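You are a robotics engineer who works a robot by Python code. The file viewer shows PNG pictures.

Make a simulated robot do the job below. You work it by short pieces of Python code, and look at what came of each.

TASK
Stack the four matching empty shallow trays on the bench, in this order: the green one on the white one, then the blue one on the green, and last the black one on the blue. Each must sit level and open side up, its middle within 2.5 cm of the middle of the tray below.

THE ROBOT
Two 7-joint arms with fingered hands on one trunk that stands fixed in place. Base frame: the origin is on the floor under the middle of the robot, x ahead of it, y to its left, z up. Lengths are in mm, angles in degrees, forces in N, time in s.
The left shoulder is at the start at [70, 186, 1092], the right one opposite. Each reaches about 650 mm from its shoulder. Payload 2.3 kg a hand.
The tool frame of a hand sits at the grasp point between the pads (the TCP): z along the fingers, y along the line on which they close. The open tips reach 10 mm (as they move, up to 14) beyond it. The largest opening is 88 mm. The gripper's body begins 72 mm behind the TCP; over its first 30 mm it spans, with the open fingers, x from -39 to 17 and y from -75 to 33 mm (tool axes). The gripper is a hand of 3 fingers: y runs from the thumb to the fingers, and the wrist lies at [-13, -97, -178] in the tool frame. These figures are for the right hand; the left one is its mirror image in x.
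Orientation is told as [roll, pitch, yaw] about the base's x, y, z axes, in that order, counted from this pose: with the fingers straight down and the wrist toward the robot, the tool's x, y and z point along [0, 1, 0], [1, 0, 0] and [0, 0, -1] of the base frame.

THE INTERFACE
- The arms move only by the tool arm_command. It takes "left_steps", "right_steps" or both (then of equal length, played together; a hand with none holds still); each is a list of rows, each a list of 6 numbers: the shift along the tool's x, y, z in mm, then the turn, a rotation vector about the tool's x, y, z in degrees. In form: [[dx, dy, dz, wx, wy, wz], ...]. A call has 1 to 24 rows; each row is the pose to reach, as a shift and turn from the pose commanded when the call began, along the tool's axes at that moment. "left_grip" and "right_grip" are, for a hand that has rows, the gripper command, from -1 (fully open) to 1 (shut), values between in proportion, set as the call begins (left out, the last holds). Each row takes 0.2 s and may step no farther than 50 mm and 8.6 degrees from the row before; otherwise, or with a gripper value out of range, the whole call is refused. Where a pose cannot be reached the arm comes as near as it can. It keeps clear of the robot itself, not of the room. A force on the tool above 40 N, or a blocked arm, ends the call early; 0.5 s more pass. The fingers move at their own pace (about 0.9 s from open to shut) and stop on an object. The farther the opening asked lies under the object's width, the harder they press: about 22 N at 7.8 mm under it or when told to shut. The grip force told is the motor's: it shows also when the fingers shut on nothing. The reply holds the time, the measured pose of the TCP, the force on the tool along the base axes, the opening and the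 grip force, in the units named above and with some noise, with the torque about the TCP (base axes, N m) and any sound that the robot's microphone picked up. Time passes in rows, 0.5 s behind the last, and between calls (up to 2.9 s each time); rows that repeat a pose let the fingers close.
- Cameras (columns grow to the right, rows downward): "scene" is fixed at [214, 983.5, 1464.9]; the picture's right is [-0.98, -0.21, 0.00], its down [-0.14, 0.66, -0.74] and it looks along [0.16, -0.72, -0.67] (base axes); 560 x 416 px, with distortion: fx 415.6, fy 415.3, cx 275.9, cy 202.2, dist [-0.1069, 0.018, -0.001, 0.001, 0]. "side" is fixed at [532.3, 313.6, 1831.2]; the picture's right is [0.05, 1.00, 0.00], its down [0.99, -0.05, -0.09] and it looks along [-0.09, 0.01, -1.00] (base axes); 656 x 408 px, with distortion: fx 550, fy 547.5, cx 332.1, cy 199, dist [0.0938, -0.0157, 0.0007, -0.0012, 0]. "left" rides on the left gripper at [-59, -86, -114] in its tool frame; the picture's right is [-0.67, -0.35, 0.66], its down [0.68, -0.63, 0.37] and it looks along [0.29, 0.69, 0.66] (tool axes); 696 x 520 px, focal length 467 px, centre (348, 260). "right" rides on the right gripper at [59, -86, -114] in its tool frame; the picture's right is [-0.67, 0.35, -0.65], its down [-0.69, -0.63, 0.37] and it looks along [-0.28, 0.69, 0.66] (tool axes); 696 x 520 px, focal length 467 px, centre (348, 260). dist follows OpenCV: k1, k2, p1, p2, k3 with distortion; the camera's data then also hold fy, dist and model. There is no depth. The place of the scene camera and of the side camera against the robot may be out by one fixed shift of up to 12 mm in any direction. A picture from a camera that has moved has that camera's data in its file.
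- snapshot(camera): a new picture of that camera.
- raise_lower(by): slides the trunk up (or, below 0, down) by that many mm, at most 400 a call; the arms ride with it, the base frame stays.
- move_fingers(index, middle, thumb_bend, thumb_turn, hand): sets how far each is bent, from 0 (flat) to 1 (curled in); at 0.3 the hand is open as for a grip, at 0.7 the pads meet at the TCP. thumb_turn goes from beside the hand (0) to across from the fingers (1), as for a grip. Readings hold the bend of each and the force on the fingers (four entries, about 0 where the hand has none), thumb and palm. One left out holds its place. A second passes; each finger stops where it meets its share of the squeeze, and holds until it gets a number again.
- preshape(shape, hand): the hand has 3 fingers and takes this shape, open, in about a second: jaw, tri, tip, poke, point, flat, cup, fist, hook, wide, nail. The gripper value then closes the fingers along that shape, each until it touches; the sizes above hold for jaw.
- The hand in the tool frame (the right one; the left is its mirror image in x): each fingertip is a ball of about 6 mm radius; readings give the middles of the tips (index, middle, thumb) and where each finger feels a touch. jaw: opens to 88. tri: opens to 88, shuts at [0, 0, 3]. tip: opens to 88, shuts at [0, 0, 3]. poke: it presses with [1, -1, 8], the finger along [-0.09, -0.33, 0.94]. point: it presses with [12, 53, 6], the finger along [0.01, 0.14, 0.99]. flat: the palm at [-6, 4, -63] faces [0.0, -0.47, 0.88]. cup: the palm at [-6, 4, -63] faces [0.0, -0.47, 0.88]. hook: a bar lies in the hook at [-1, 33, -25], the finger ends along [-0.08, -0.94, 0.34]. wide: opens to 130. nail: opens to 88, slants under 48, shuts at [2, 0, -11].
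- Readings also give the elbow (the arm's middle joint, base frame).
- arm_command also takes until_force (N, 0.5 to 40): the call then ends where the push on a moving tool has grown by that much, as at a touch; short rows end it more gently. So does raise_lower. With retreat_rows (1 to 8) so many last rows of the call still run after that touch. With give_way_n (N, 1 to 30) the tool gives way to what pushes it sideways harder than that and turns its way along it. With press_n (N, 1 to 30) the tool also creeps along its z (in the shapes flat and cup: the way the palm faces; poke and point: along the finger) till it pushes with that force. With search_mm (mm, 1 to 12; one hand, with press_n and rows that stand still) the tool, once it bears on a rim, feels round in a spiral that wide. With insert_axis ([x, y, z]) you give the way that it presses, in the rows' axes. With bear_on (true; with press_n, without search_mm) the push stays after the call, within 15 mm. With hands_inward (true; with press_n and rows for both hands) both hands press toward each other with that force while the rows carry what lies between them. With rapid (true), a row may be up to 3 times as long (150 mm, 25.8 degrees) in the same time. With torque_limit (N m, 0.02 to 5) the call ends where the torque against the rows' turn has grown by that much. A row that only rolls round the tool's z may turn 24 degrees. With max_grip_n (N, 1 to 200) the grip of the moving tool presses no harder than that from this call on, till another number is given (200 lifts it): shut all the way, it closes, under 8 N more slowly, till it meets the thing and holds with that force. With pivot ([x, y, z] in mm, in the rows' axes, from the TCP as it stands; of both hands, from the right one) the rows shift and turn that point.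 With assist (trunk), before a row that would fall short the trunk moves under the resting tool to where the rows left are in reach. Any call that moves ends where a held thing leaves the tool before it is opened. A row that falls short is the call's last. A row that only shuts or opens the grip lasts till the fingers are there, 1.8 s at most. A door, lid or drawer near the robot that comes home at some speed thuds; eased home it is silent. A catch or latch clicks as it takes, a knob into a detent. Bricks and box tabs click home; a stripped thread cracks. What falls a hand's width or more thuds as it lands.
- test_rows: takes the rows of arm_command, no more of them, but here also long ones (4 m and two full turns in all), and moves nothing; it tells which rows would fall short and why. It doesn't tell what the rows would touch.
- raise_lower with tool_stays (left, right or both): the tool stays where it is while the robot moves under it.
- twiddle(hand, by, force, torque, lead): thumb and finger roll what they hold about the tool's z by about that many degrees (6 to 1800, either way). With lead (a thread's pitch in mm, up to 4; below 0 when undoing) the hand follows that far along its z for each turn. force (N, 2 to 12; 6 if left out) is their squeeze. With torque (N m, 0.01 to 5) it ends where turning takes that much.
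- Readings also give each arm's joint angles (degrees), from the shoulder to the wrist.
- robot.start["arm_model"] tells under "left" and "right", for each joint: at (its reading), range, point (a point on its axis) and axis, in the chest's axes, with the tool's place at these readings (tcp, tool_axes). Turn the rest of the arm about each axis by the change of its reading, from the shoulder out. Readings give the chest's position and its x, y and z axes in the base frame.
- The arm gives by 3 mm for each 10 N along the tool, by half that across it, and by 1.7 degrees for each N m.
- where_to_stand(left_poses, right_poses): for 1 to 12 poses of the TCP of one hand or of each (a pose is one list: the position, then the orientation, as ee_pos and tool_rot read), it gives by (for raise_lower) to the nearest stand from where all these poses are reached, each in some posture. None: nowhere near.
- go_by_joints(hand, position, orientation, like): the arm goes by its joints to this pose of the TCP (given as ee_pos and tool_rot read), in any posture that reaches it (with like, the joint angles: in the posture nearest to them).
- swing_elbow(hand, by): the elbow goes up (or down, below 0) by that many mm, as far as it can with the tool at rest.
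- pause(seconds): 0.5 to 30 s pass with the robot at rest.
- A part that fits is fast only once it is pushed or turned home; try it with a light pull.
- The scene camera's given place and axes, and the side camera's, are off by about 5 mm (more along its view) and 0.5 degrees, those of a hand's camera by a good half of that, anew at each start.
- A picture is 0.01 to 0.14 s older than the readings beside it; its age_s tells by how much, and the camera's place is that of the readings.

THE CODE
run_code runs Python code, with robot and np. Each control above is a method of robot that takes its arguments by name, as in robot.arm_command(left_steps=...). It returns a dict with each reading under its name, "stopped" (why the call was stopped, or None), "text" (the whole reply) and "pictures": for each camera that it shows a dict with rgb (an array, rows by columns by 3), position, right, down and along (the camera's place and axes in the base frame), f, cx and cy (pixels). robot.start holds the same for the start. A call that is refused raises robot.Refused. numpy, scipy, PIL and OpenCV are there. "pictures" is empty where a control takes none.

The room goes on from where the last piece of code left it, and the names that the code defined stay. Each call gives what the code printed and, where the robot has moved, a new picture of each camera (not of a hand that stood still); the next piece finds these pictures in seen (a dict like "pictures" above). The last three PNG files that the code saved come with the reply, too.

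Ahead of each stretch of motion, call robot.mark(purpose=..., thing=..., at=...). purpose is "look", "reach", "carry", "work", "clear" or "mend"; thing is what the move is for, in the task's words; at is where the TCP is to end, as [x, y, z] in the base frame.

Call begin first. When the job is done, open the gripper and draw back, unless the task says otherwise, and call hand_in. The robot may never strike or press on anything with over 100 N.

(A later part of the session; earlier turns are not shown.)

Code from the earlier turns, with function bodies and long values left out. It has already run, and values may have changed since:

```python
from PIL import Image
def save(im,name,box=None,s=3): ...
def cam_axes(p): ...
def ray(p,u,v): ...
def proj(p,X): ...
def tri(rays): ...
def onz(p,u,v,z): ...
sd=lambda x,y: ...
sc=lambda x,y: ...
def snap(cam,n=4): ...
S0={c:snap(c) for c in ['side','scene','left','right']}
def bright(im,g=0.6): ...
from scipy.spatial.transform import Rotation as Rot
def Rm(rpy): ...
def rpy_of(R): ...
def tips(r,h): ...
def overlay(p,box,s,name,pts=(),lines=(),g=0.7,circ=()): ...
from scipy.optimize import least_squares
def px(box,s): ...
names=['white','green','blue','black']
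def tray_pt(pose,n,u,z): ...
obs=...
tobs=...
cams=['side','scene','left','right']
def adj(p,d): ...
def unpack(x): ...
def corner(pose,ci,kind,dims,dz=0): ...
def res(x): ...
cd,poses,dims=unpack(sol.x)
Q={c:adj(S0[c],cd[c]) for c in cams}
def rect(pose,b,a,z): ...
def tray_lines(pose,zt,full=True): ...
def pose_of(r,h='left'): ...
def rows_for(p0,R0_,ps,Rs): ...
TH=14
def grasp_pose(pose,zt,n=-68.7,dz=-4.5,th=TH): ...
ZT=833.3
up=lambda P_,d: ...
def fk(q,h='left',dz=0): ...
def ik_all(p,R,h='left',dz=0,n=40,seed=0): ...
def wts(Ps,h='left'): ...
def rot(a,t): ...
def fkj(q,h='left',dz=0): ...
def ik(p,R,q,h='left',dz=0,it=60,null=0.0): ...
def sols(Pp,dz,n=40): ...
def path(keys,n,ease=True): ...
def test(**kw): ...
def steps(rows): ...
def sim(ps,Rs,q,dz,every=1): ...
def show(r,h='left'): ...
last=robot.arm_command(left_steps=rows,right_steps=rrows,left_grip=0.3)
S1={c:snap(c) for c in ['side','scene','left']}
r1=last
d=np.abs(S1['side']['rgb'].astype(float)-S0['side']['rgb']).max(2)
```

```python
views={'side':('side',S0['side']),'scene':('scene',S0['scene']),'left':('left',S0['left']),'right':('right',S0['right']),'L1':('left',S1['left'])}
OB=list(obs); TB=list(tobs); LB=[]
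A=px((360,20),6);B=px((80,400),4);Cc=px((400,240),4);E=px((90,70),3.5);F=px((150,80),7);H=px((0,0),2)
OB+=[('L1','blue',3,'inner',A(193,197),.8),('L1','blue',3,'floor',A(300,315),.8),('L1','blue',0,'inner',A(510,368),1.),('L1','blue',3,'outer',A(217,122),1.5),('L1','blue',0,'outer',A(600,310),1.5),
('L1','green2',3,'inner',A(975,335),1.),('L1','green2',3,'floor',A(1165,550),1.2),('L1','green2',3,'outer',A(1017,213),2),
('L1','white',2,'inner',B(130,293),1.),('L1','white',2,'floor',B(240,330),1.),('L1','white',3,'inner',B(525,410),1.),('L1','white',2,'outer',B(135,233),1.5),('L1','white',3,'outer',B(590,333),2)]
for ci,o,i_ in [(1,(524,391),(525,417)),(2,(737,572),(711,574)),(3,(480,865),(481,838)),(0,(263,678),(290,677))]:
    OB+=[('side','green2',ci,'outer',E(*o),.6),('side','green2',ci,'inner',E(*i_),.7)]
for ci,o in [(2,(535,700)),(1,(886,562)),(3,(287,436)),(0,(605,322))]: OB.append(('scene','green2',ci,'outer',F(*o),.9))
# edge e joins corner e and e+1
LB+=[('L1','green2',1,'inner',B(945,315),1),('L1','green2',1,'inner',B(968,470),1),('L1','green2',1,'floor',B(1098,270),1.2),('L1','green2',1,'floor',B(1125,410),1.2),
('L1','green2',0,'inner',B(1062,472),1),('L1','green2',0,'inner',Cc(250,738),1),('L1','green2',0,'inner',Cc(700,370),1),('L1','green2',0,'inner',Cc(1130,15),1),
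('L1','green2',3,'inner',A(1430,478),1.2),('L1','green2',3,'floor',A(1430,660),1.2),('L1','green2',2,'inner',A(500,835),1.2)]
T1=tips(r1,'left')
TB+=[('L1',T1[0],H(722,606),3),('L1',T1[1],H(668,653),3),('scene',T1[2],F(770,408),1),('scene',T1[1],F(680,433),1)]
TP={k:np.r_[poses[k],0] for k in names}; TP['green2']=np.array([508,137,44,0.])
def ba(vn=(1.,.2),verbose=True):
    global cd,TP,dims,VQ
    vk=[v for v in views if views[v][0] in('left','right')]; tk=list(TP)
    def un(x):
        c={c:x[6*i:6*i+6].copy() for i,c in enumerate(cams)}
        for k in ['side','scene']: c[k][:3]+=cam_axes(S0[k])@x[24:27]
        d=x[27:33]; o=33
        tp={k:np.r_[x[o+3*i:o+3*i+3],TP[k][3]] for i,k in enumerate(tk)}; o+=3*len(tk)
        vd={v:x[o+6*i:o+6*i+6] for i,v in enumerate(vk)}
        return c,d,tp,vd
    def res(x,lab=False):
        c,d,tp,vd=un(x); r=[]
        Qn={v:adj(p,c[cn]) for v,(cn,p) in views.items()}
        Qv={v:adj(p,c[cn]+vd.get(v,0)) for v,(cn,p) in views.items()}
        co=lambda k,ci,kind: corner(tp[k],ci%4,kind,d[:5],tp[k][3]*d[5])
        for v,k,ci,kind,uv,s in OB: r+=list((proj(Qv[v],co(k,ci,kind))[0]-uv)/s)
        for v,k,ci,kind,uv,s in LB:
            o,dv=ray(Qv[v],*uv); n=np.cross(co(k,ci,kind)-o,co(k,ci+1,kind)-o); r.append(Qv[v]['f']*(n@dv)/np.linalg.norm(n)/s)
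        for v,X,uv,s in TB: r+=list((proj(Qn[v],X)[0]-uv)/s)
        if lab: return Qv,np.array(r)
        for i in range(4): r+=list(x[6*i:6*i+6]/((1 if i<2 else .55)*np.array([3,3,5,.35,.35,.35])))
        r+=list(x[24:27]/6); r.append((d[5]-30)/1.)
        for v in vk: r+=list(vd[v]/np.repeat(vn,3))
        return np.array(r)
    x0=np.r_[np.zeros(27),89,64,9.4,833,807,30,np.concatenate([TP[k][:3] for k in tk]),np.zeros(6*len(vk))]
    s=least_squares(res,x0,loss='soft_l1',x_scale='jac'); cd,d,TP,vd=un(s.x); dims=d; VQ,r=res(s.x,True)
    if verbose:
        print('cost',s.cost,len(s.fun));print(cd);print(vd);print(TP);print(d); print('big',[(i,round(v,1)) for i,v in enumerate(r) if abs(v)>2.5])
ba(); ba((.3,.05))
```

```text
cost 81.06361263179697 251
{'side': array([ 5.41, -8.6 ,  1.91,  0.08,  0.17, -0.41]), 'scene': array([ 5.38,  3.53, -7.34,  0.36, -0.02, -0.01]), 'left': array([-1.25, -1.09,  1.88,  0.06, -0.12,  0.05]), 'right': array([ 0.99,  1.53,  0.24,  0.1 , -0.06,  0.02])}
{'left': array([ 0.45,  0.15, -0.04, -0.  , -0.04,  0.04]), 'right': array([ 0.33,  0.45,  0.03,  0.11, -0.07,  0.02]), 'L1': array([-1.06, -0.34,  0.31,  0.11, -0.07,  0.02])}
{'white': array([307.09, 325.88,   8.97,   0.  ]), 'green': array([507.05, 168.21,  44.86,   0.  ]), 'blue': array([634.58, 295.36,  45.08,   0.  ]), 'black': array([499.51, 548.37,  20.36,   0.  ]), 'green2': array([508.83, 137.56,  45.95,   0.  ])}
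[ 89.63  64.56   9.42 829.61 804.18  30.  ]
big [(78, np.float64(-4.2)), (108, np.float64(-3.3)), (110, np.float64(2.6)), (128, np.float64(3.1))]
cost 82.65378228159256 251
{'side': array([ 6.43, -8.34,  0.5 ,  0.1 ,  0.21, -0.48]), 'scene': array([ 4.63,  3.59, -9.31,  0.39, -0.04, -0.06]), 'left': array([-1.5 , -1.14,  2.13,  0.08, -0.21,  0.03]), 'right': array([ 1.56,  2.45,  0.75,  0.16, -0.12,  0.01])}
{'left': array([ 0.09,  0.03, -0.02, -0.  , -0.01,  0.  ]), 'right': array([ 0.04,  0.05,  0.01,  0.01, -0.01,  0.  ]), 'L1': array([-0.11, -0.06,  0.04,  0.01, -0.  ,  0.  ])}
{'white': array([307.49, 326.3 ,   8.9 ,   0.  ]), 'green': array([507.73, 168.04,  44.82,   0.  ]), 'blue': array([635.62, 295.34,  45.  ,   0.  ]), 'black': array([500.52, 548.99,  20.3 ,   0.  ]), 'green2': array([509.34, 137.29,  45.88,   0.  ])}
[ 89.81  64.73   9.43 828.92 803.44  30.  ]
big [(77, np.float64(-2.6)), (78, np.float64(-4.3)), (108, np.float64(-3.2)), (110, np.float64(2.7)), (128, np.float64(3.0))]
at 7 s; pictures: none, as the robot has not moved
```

```python
def tray_lines(pose,zt,full=True):
    L=[(rect(pose,64.7,89.8,zt),(255,0,0)),(rect(pose,74.1,99.2,zt-1),(255,255,0))]
    if full: L+=[(rect(pose,64.7,89.8,zt-25.5),(255,0,255)),(rect(pose,74.1,99.2,zt-11),(0,255,255)),(rect(pose,67.7,92.8,zt-29),(255,128,0))]
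    return L
ZT=829.2
overlay(VQ['L1'],(80,20,696,520),2.4,'a.png',lines=sum([tray_lines(TP[k],ZT) for k in ['white','green2','blue']],[]),circ=[T1],pts=[tray_pt(TP['green2'],-74.1,0,ZT-11)])
```

```text
at 7 s; pictures: a.png
```

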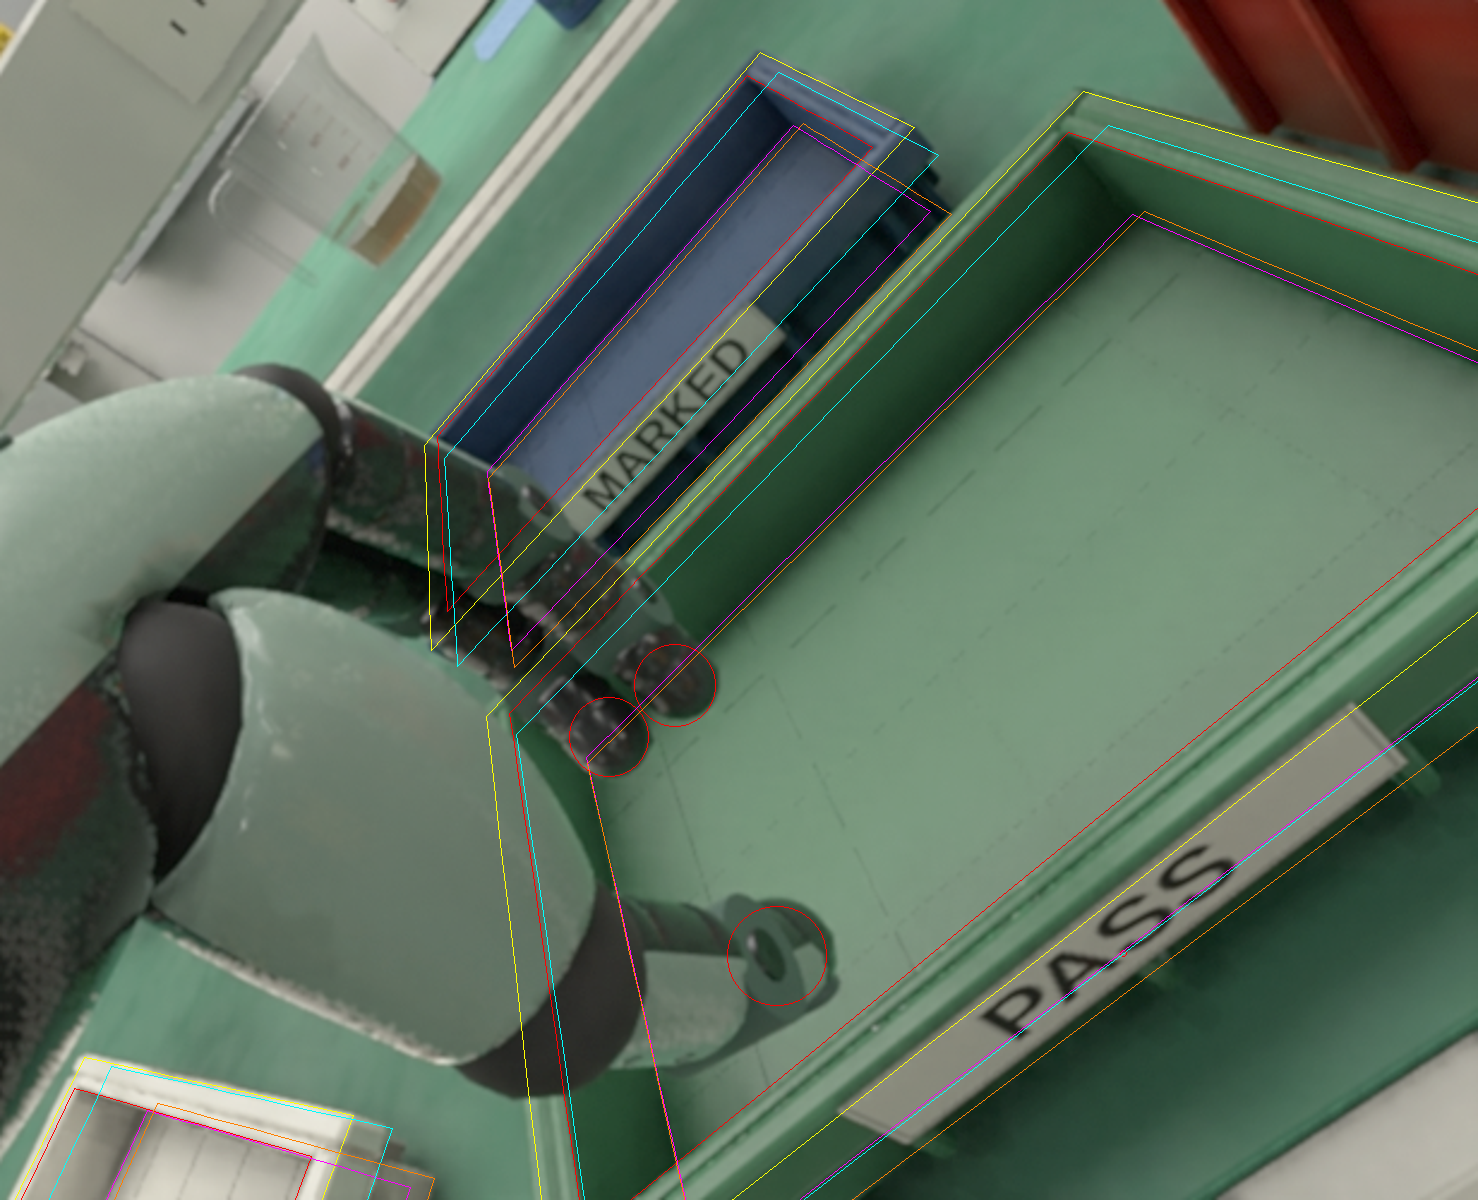

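```python
def grasp_pose(pose,zt,n=-69.6,dz=-3.7,th=TH): return tray_pt(pose,n,0,zt+dz),Rm([0,-th,pose[2]])
def go(keys,n,ease=True,hold=0,dry=False,**kw):
    global last
    P0=pose_of(last); ps,Rs=path([P0]+keys,n,ease); rows=rows_for(*P0,ps+[ps[-1]]*hold,Rs+[Rs[-1]]*hold)
    t=robot.test_rows(left_steps=rows)['text'].split('\n')[0]
    if dry or not t.startswith('every'):
        print('NOT MOVED:',t,steps(rows)); return False
    last=robot.arm_command(left_steps=rows,**kw); show(last)
    extra=[l for l in last['text'].split('\n') if not l.startswith(('left','right','time','chest','trunk'))]
    if extra: print(extra)
    return True
def mk(purpose,thing,p): robot.mark(purpose=purpose,thing=thing,at=[float(round(v,0)) for v in p])
Gg=grasp_pose(TP['green2'],ZT); print(Gg[0])
mk('reach','green tray',Gg[0])
go([up(Gg,24),Gg],8,until_force=6)
S2={c:snap(c,2) for c in ['left']}
overlay(adj(S2['left'],cd['left']),(200,100,696,520),2.5,'a.png',lines=tray_lines(TP['green2'],ZT),circ=[tips(last,'left')]); print(tips(last,'left'))
```

```text
[460.89  87.32 825.5 ]
t 9.5 stopped None pos [458.9, 87.4, 825.7] rot [0.3, -13.7, 45.8] F [-0.1, 0.2, 0.5] T [0.0, -0.06, 0.02] gap 27.9 gf 0.1
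  q [71.3, -15.3, 31.9, 49.7, 63.1, 70.5, -39.0] elb [272.8, 115.0, 1136.1] chest [4.7, -3.3, 1224.0] tips [[-4.1, 21.0, 3.9], [9.1, 21.9, 2.9], [0.1, -22.5, 2.7]] ff [0.1, 0.0, 0.1, 0.1, 0.1, 0.0]
[[476.7   99.85 826.86]
 [467.67 109.49 828.12]
 [444.02  72.27 817.75]]
at 9 s; pictures: scene, left, side, a.png
```

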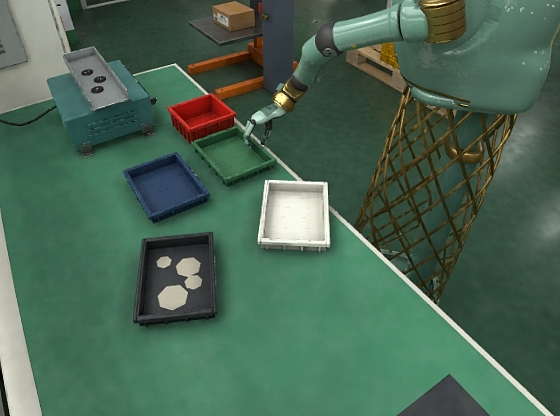

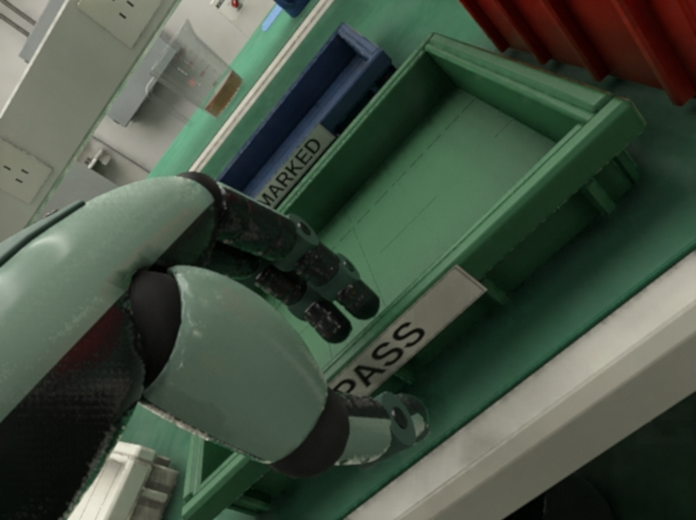

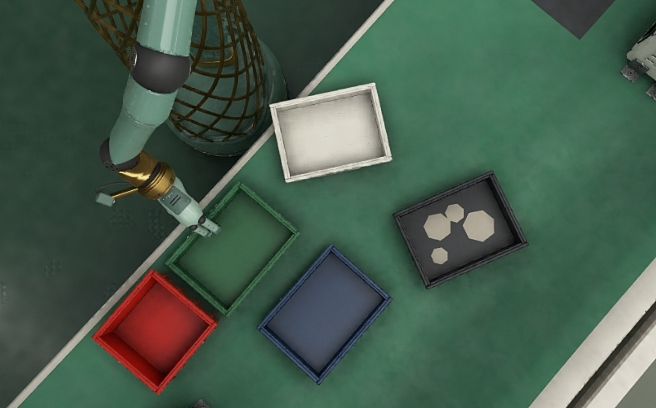

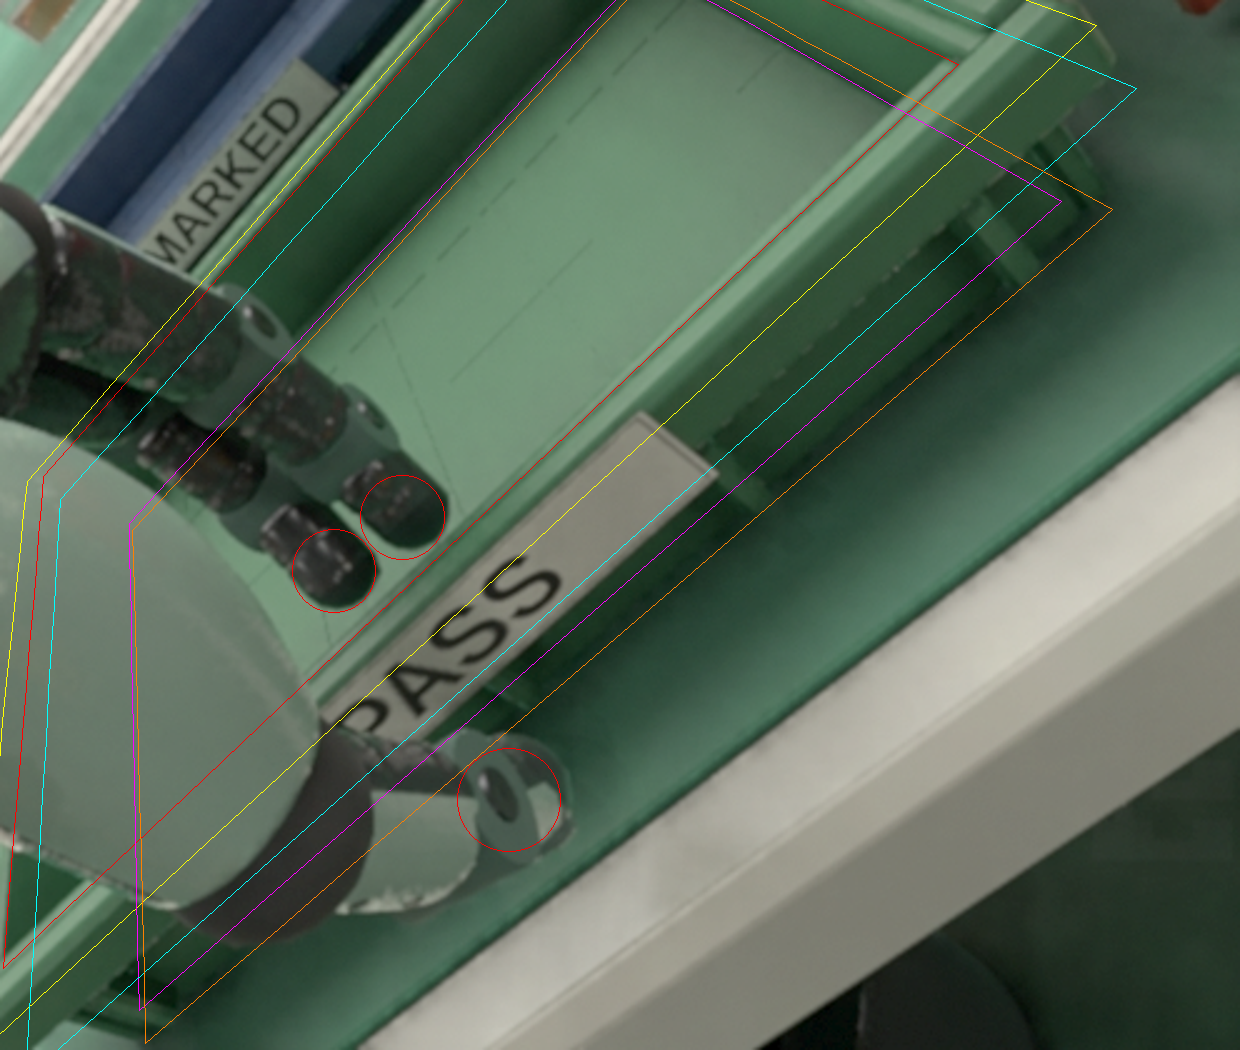

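```python
overlay(S2['left'],(400,10,680,220),5,'a.png',g=.55)
overlay(S2['left'],(60,400,300,520),5,'b.png',g=.65)
for i in range(3):
    r=robot.snapshot(camera='left'); print(r['pictures']['left']['position'],r.get('left_ee_pos'),r.get('left_tool_rot'))
```

```text
[426.6 -33.3 917. ] None None
[426.6 -33.3 917. ] None None
[426.6 -33.3 917. ] None None
at 9 s; pictures: a.png, b.png
```

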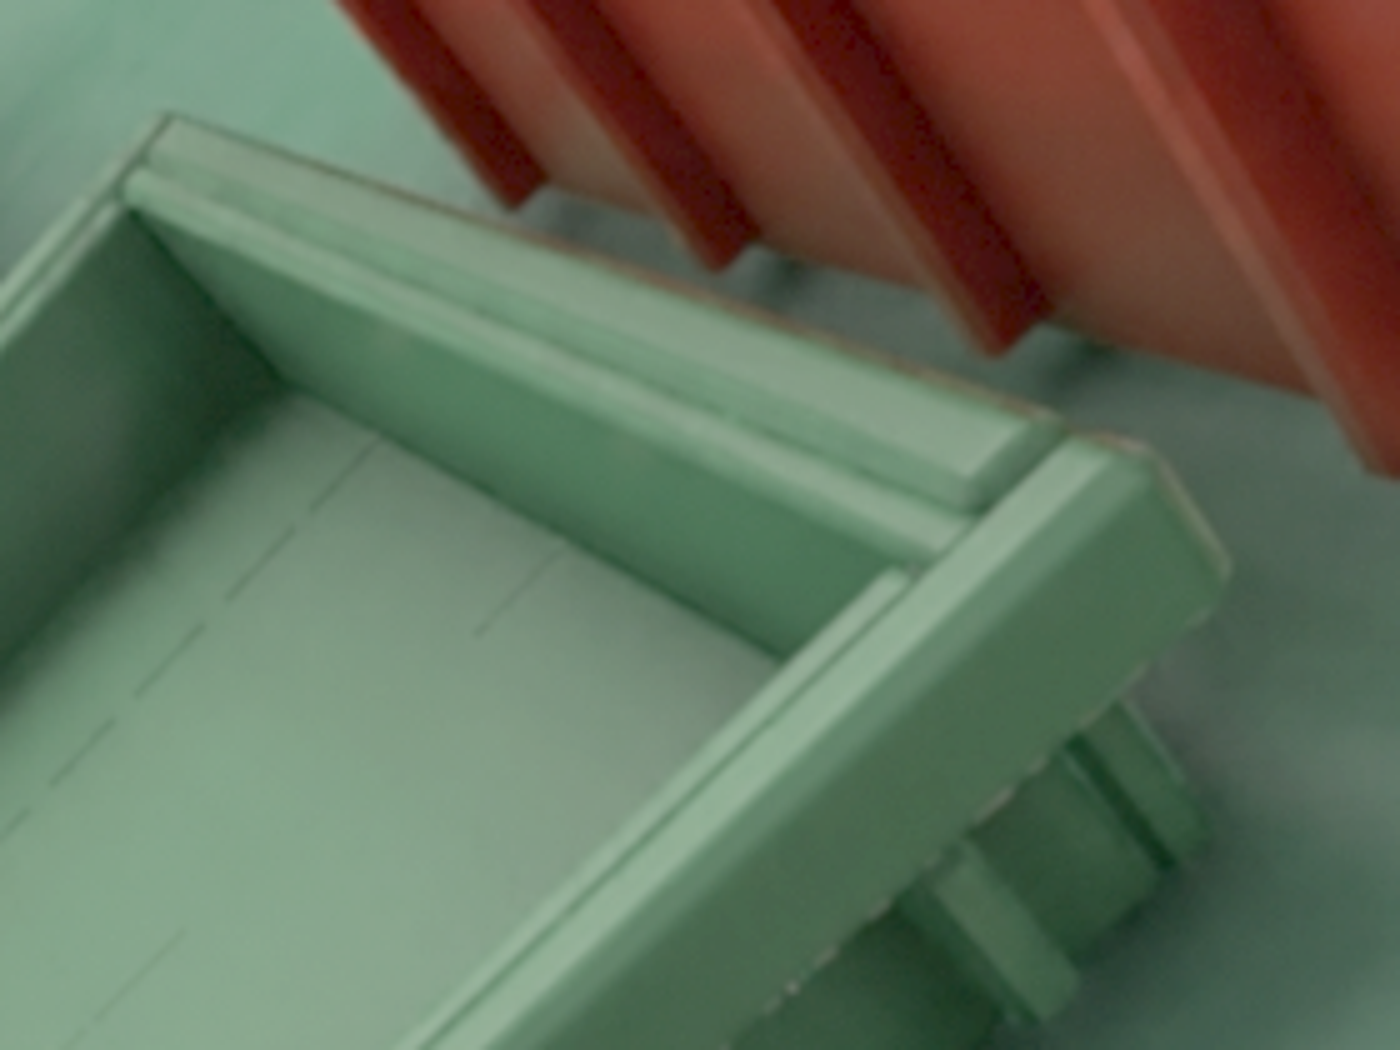

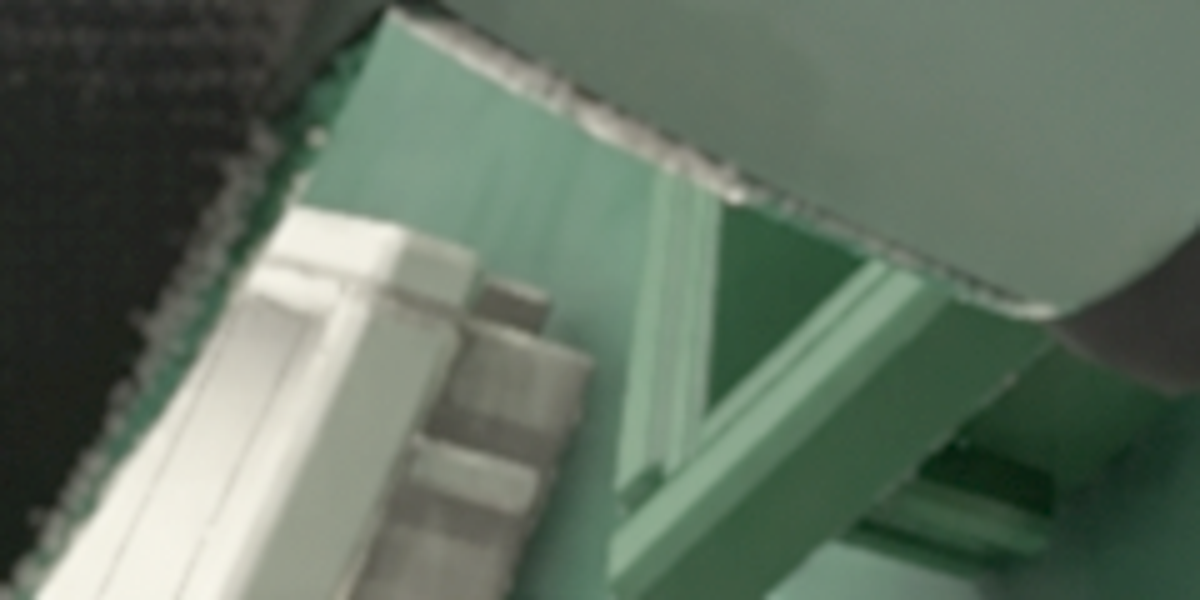

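```python
A=px((400,10),5);B=px((60,400),5);H=px((200,100),2.5)
o2=[(3,'inner',A(127,205),.8),(3,'floor',A(285,385),.8),(0,'inner',A(893,565),1.),(3,'outer',A(165,110),2),(1,'inner',B(705,418),1.)]
l2=[(3,'floor',A(780,660),.8),(2,'inner',A(3,355),1),(0,'inner',A(410,1048),1),(1,'inner',B(722,210),1),(2,'inner',H(220,285),1.5)]
views['L2']=('left',S2['left']); r2=last
OB+=[('L2','green2')+o for o in o2]; LB+=[('L2','green2')+o for o in l2]
T2=tips(last,'left'); TB+=[('L2',T2[0],H(407,511),3),('L2',T2[1],H(337,567),3)]
ba((.7,.1))
def local(pt,ci,kind):
    return corner((0,0,0),ci%4,kind,[dims[0],dims[1],dims[2],0,dims[4]-dims[3]])
def fit6(obs_,lin_,x0,prior=None):
    """obs_: (cam,ci,kind,uv,s). x: centre of the rim xyz, roll, pitch, yaw"""
    def W(x,ci,kind): return x[:3]+Rot.from_euler('xyz',x[3:],degrees=True).apply(local(0,ci,kind))
    def res(x):
        r=[]
        for p,ci,kind,uv,s in obs_: r+=list((proj(p,W(x,ci,kind))[0]-uv)/s)
        for p,ci,kind,uv,s in lin_:
            o,dv=ray(p,*uv); n=np.cross(W(x,ci,kind)-o,W(x,ci+1,kind)-o); r.append(p['f']*(n@dv)/np.linalg.norm(n)/s)
        if prior is not None: r+=list((x-x0)/prior)
        return np.array(r)
    s=least_squares(res,np.array(x0,float),loss='soft_l1'); print('fit',s.x,'sd',np.sqrt(np.diag(np.linalg.inv(s.jac.T@s.jac))),'res',s.fun.round(1)); return s.x
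p2=adj(S2['left'],cd['left'])
x=fit6([(p2,)+o for o in o2],[(p2,)+o for o in l2],np.array([509,137,829,0,0,46.]),prior=np.array([20,20,20,.15,.15,5]))
print(Rot.from_euler('z',-x[5],degrees=True).apply(T2-x[:3]))
```

```text
cost 89.07307609339097 276
{'side': array([ 5.88, -8.76,  0.92,  0.09,  0.17, -0.39]), 'scene': array([ 5.35,  3.54, -8.63,  0.37, -0.02, -0.01]), 'left': array([-1.55, -0.91,  1.78,  0.1 , -0.15,  0.05]), 'right': array([ 1.21,  1.81,  0.46,  0.13, -0.08,  0.02])}
{'left': array([ 0.25,  0.01, -0.02, -0.01, -0.01,  0.02]), 'right': array([ 0.18,  0.23,  0.03,  0.03, -0.02,  0.  ]), 'L1': array([-0.74, -0.51,  0.68,  0.05, -0.01,  0.02]), 'L2': array([ 0.07,  0.42, -0.4 ,  0.  , -0.01, -0.03])}
{'white': array([307.18, 326.33,   8.97,   0.  ]), 'green': array([507.3 , 168.58,  44.87,   0.  ]), 'blue': array([634.95, 295.85,  45.08,   0.  ]), 'black': array([499.71, 549.06,  20.37,   0.  ]), 'green2': array([509.07, 137.86,  46.05,   0.  ])}
[ 89.67  64.62   9.47 829.62 803.98  30.  ]
big [(78, np.float64(-4.3)), (108, np.float64(-3.1)), (110, np.float64(2.6)), (128, np.float64(2.7))]
fit [509.68 138.31 829.64   0.02   0.    46.16] sd [0.33 0.29 0.26 0.12 0.12 0.17] res [ 0.6  0.7 -0.1 -1.1  0.2  0.4  0.7  1.6  0.2  0.6  0.   0.3 -2.5 -0.2  2.2  0.   0.1  0.   0.1  0.   0. ]
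[[-50.59  -2.85  -2.78]
 [-49.88  10.34  -1.53]
 [-93.11   1.62 -11.9 ]]
at 9 s; pictures: none, as the robot has not moved
```

```python
P0=pose_of(last); tgt=(P0[0]+np.array([1.4,1.4,0.5]),P0[1])
go([tgt],1,hold=3,left_grip=1)
S3=snap('left',2)
overlay(adj(S3,cd['left']),(150,10,696,520),2.2,'a.png',lines=tray_lines(TP['green2'],ZT),circ=[tips(last,'left')]); print(tips(last,'left')); print(last['text'])
```

```text
t 10.7 stopped None pos [461.3, 88.5, 826.3] rot [0.3, -13.8, 45.9] F [1.2, 0.0, -0.1] T [-0.02, 0.01, -0.02] gap 5.2 gf 15.2
  q [71.8, -14.9, 31.9, 50.2, 63.1, 70.5, -39.0] elb [271.5, 115.7, 1136.7] chest [4.7, -3.2, 1224.0] tips [[-4.6, 9.7, 2.9], [9.1, 8.8, 3.8], [0.2, -11.4, 3.6]] ff [0.5, 1.4, 0.1, 0.0, 1.5, 0.1]
[[471.63  92.58 825.77]
 [461.32 101.63 824.76]
 [454.04  81.32 820.09]]
time: 10.7
left_ee_pos: [461.3, 88.5, 826.3]
left_tool_rot: [0.3, -13.8, 45.9]
left_wrist_force: [1.2, 0.0, -0.1]
left_mean force: [0.18, 0.15, 0.05]
left_torque: [-0.02, 0.01, -0.02]
left_finger_gap: 5.2
left_gripper_force: 15.2
left_shape: jaw
left_bend: [0.66, 0.66, 0.67, 1.0]
left_finger forces: [0.5, 1.4, 0.1, 0.0, 1.5, 0.1]
left_fingertips: [[-4.6, 9.7, 2.9], [9.1, 8.8, 3.8], [0.2, -11.4, 3.6]]
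left_touch: [[-5.2, 4.7, 2.3], [9.2, 4.1, 2.6], [-0.8, -6.1, 3.4]]
left_joint angles: [71.8, -14.9, 31.9, 50.2, 63.1, 70.5, -39.0]
left_elbow: [271.5, 115.7, 1136.7]
right_ee_pos: [343.3, -174.1, 1149.2]
right_tool_rot: [0.0, 0.1, 0.1]
right_wrist_force: [0.5, 0.5, 0.6]
right_mean force: [-0.04, -0.06, 0.01]
right_torque: [0.01, 0.01, -0.01]
right_finger_gap: 87.4
right_gripper_force: 0.0
right_shape: jaw
right_bend: [0.3, 0.3, 0.3, 0.97]
right_finger forces: [0.0, 0.0, 0.1, 0.0, 0.1, 0.1]
right_fingertips: [[4.7, 49.2, 1.7], [-9.1, 49.4, 2.8], [0.7, -50.1, 1.4]]
right_joint angles: [152.7, 58.9, 55.3, 138.3, 89.4, 72.2, -104.5]
right_elbow: [141.6, -375.0, 1334.1]
left joints allow a turn about the tool's z of: [140.0, -10.0]
trunk travel left (down, up): [-780.0, 60.0]
chest position: [4.7, -3.2, 1224.0]
chest axes: [[1.0, 0.0, -0.0044], [0.0, 1.0, 0.0019], [0.0044, -0.0019, 1.0]]
at 11 s; pictures: scene, left, side, a.png
```

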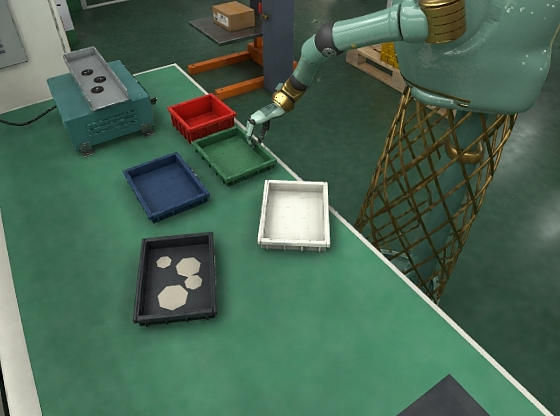

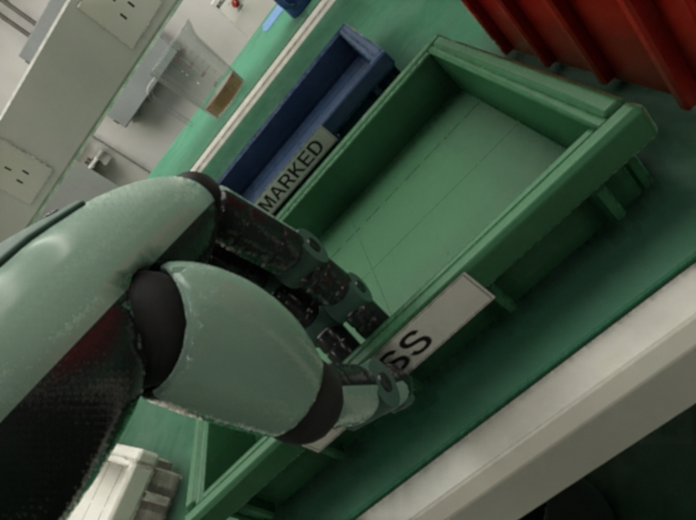

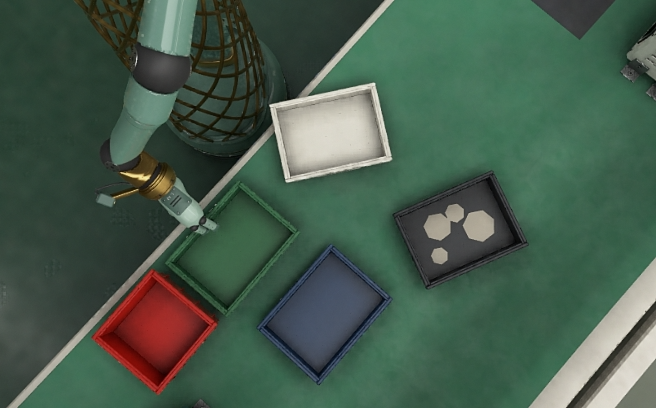

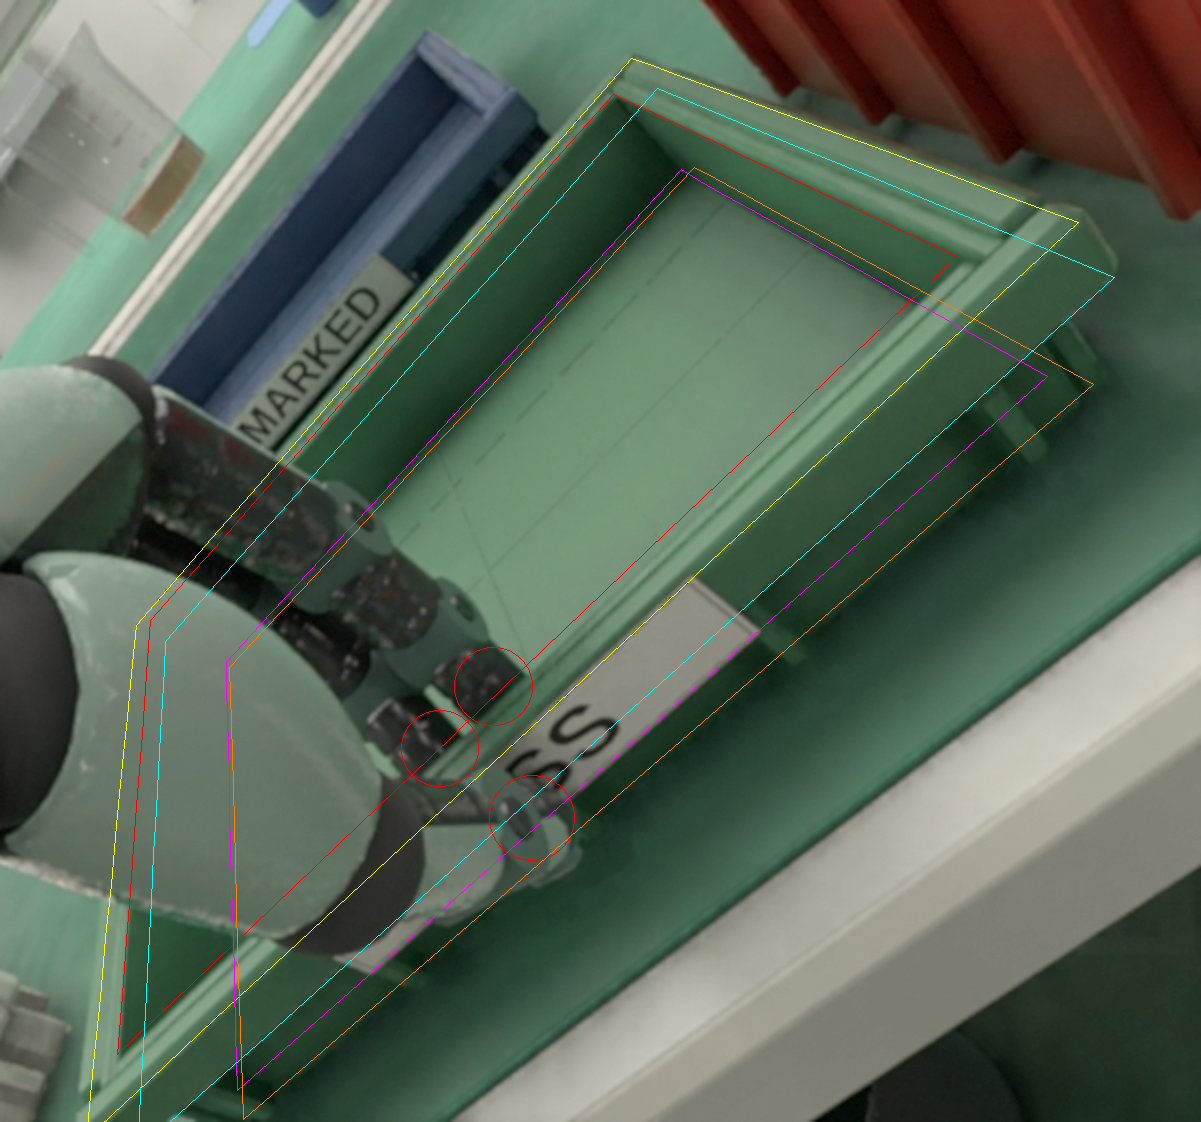

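```python
last=robot.pause(seconds=0.5); show(last); print(last['left_touch'])
```

```text
t 11.2 stopped None pos [461.3, 88.6, 825.9] rot [0.3, -13.7, 45.8] F [0.2, -0.3, 0.0] T [-0.01, 0.02, 0.02] gap 3.4 gf 22.2
  q [71.7, -14.9, 31.9, 50.1, 63.1, 70.4, -39.0] elb [271.9, 116.9, 1134.5] chest [4.9, -3.2, 1224.0] tips [[-5.4, 7.6, 4.3], [9.4, 8.5, 3.0], [0.3, -7.7, 2.5]] ff [15.3, 7.1, 0.1, 0.0, 22.4, 0.0]
[[-5.9, 4.3, 2.6], [8.9, 4.7, 2.0], [0.8, -5.3, 3.2]]
at 11 s; pictures: scene, side
```

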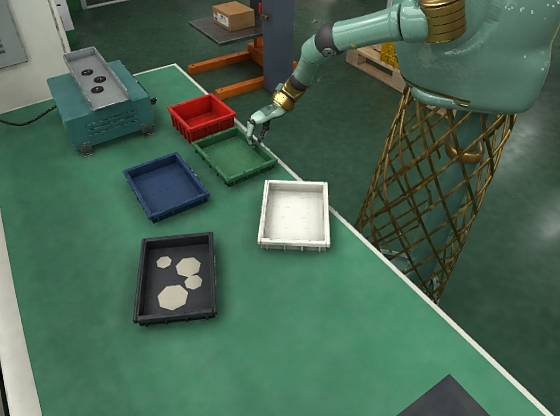

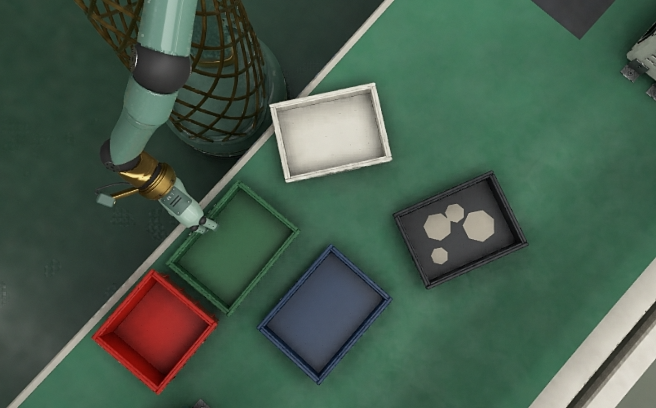

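```python
mk('carry','green tray',grasp_pose(TP['white'],ZT+30)[0])
P0=pose_of(last); Pgrasp=P0
go([(P0[0]+[-2,3,30],P0[1]),(P0[0]+[-10,16,70],P0[1])],7)
S4={c:snap(c,3) for c in ['side','scene','left']}
def tray_from_tool(Pt,Pg,pose,zt):
    Rg=Rot.from_euler('z',pose[2],degrees=True).as_matrix(); c=np.array([pose[0],pose[1],zt])
    dR=Pt[1]@Pg[1].T; return np.r_[Pt[0]+dR@(c-Pg[0]),Rot.from_matrix(dR@Rg).as_euler('xyz',degrees=True)]
def lines6(x,full=True):
    Rr=Rot.from_euler('xyz',x[3:],degrees=True)
    return [([x[:3]+Rr.apply(p) for p in L],c) for L,c in tray_lines((0,0,0),0,full)]
xg=tray_from_tool(pose_of(last),Pgrasp,TP['green2'],829.6); print(xg,last.get('left_touch'))
overlay(adj(S4['left'],cd['left']),(150,0,696,520),2.2,'a.png',lines=lines6(xg))
overlay(adj(S4['scene'],cd['scene']),(150,70,340,260),5,'b.png',lines=lines6(xg,False))
```

```text
t 12.9 stopped None pos [451.0, 104.0, 897.0] rot [0.2, -13.7, 45.7] F [-0.8, 0.2, -1.4] T [-0.07, 0.11, 0.04] gap 3.2 gf 21.6
  q [91.9, -7.4, 36.0, 80.4, 65.2, 76.4, -30.8] elb [294.8, 143.1, 1213.9] chest [5.1, -2.8, 1224.0] tips [[-5.4, 7.6, 4.3], [7.7, 10.0, 3.3], [0.3, -7.7, 2.5]] ff [14.5, 9.1, 0.0, 0.0, 23.4, 0.1]
[498.87 153.16 900.7   -0.1    0.    45.93] [[-5.8, 5.2, 2.7], [8.1, 6.9, 1.9], [-0.2, -4.5, 2.9]]
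at 13 s; pictures: scene, left, side, a.png, b.png
```

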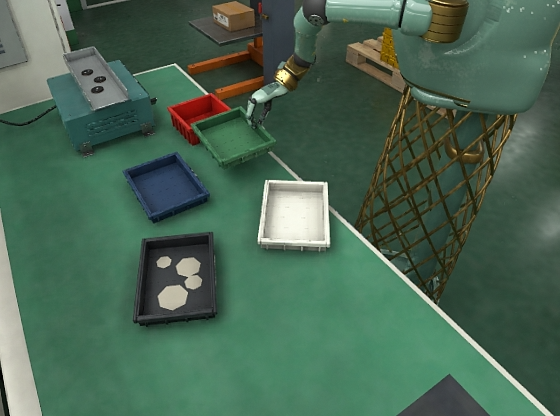

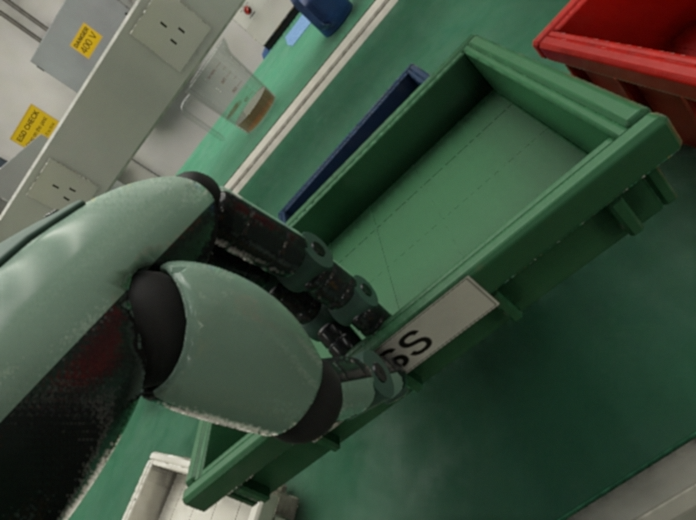

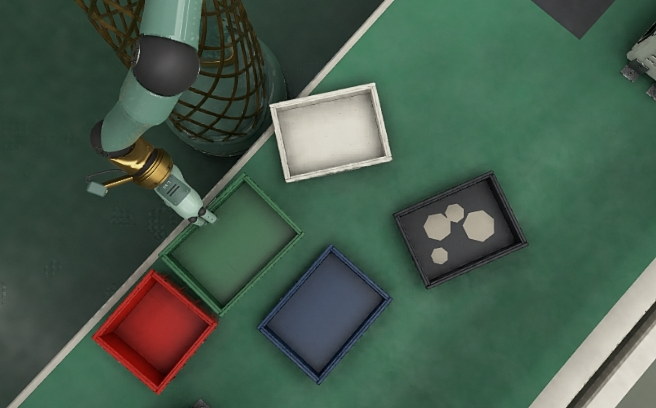

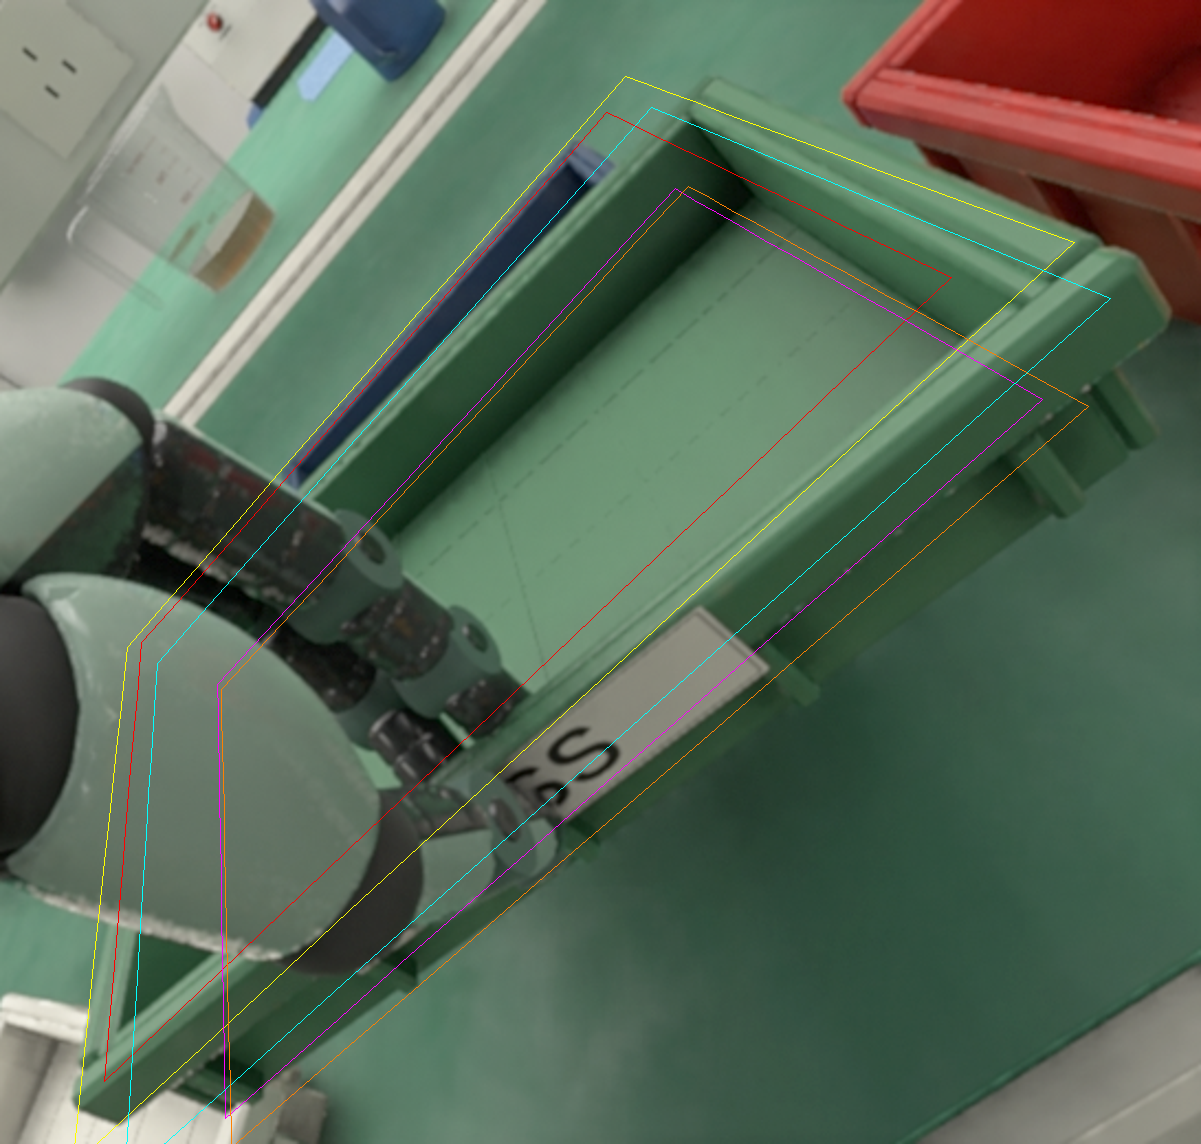

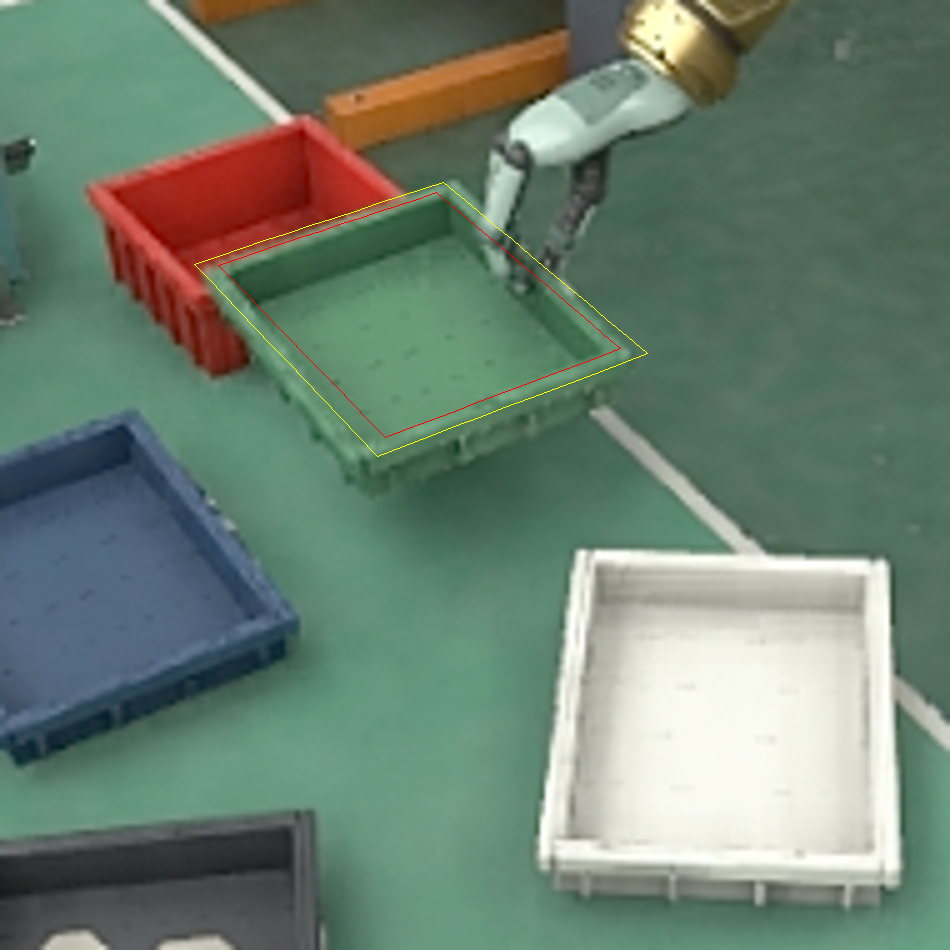

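```python
def panel(items,name):
    ims=[overlay(p,b,s,None,g=g) for p,b,s,g in items]
    W=sum(i.width for i in ims); Hh=max(i.height for i in ims); I=Image.new('RGB',(W,Hh)); x=0; fs=[]
    for im,(p,b,s,g) in zip(ims,items):
        I.paste(im,(x,0)); fs.append((lambda b,s,x0:(lambda X,Y:px(b,s)(X-x0,Y)))(b,s,x)); x+=im.width
    I.save(name); return fs
A,B=panel([(S4['left'],(440,20,690,240),4,.55),(S4['left'],(170,410,290,520),4,.6)],'a.png')
E,=panel([(S4['side'],(150,160,320,330),6,.7)],'b.png')
F,=panel([(S4['scene'],(180,95,290,175),9,.7)],'c.png')
```

```text
at 13 s; pictures: a.png, b.png, c.png
```

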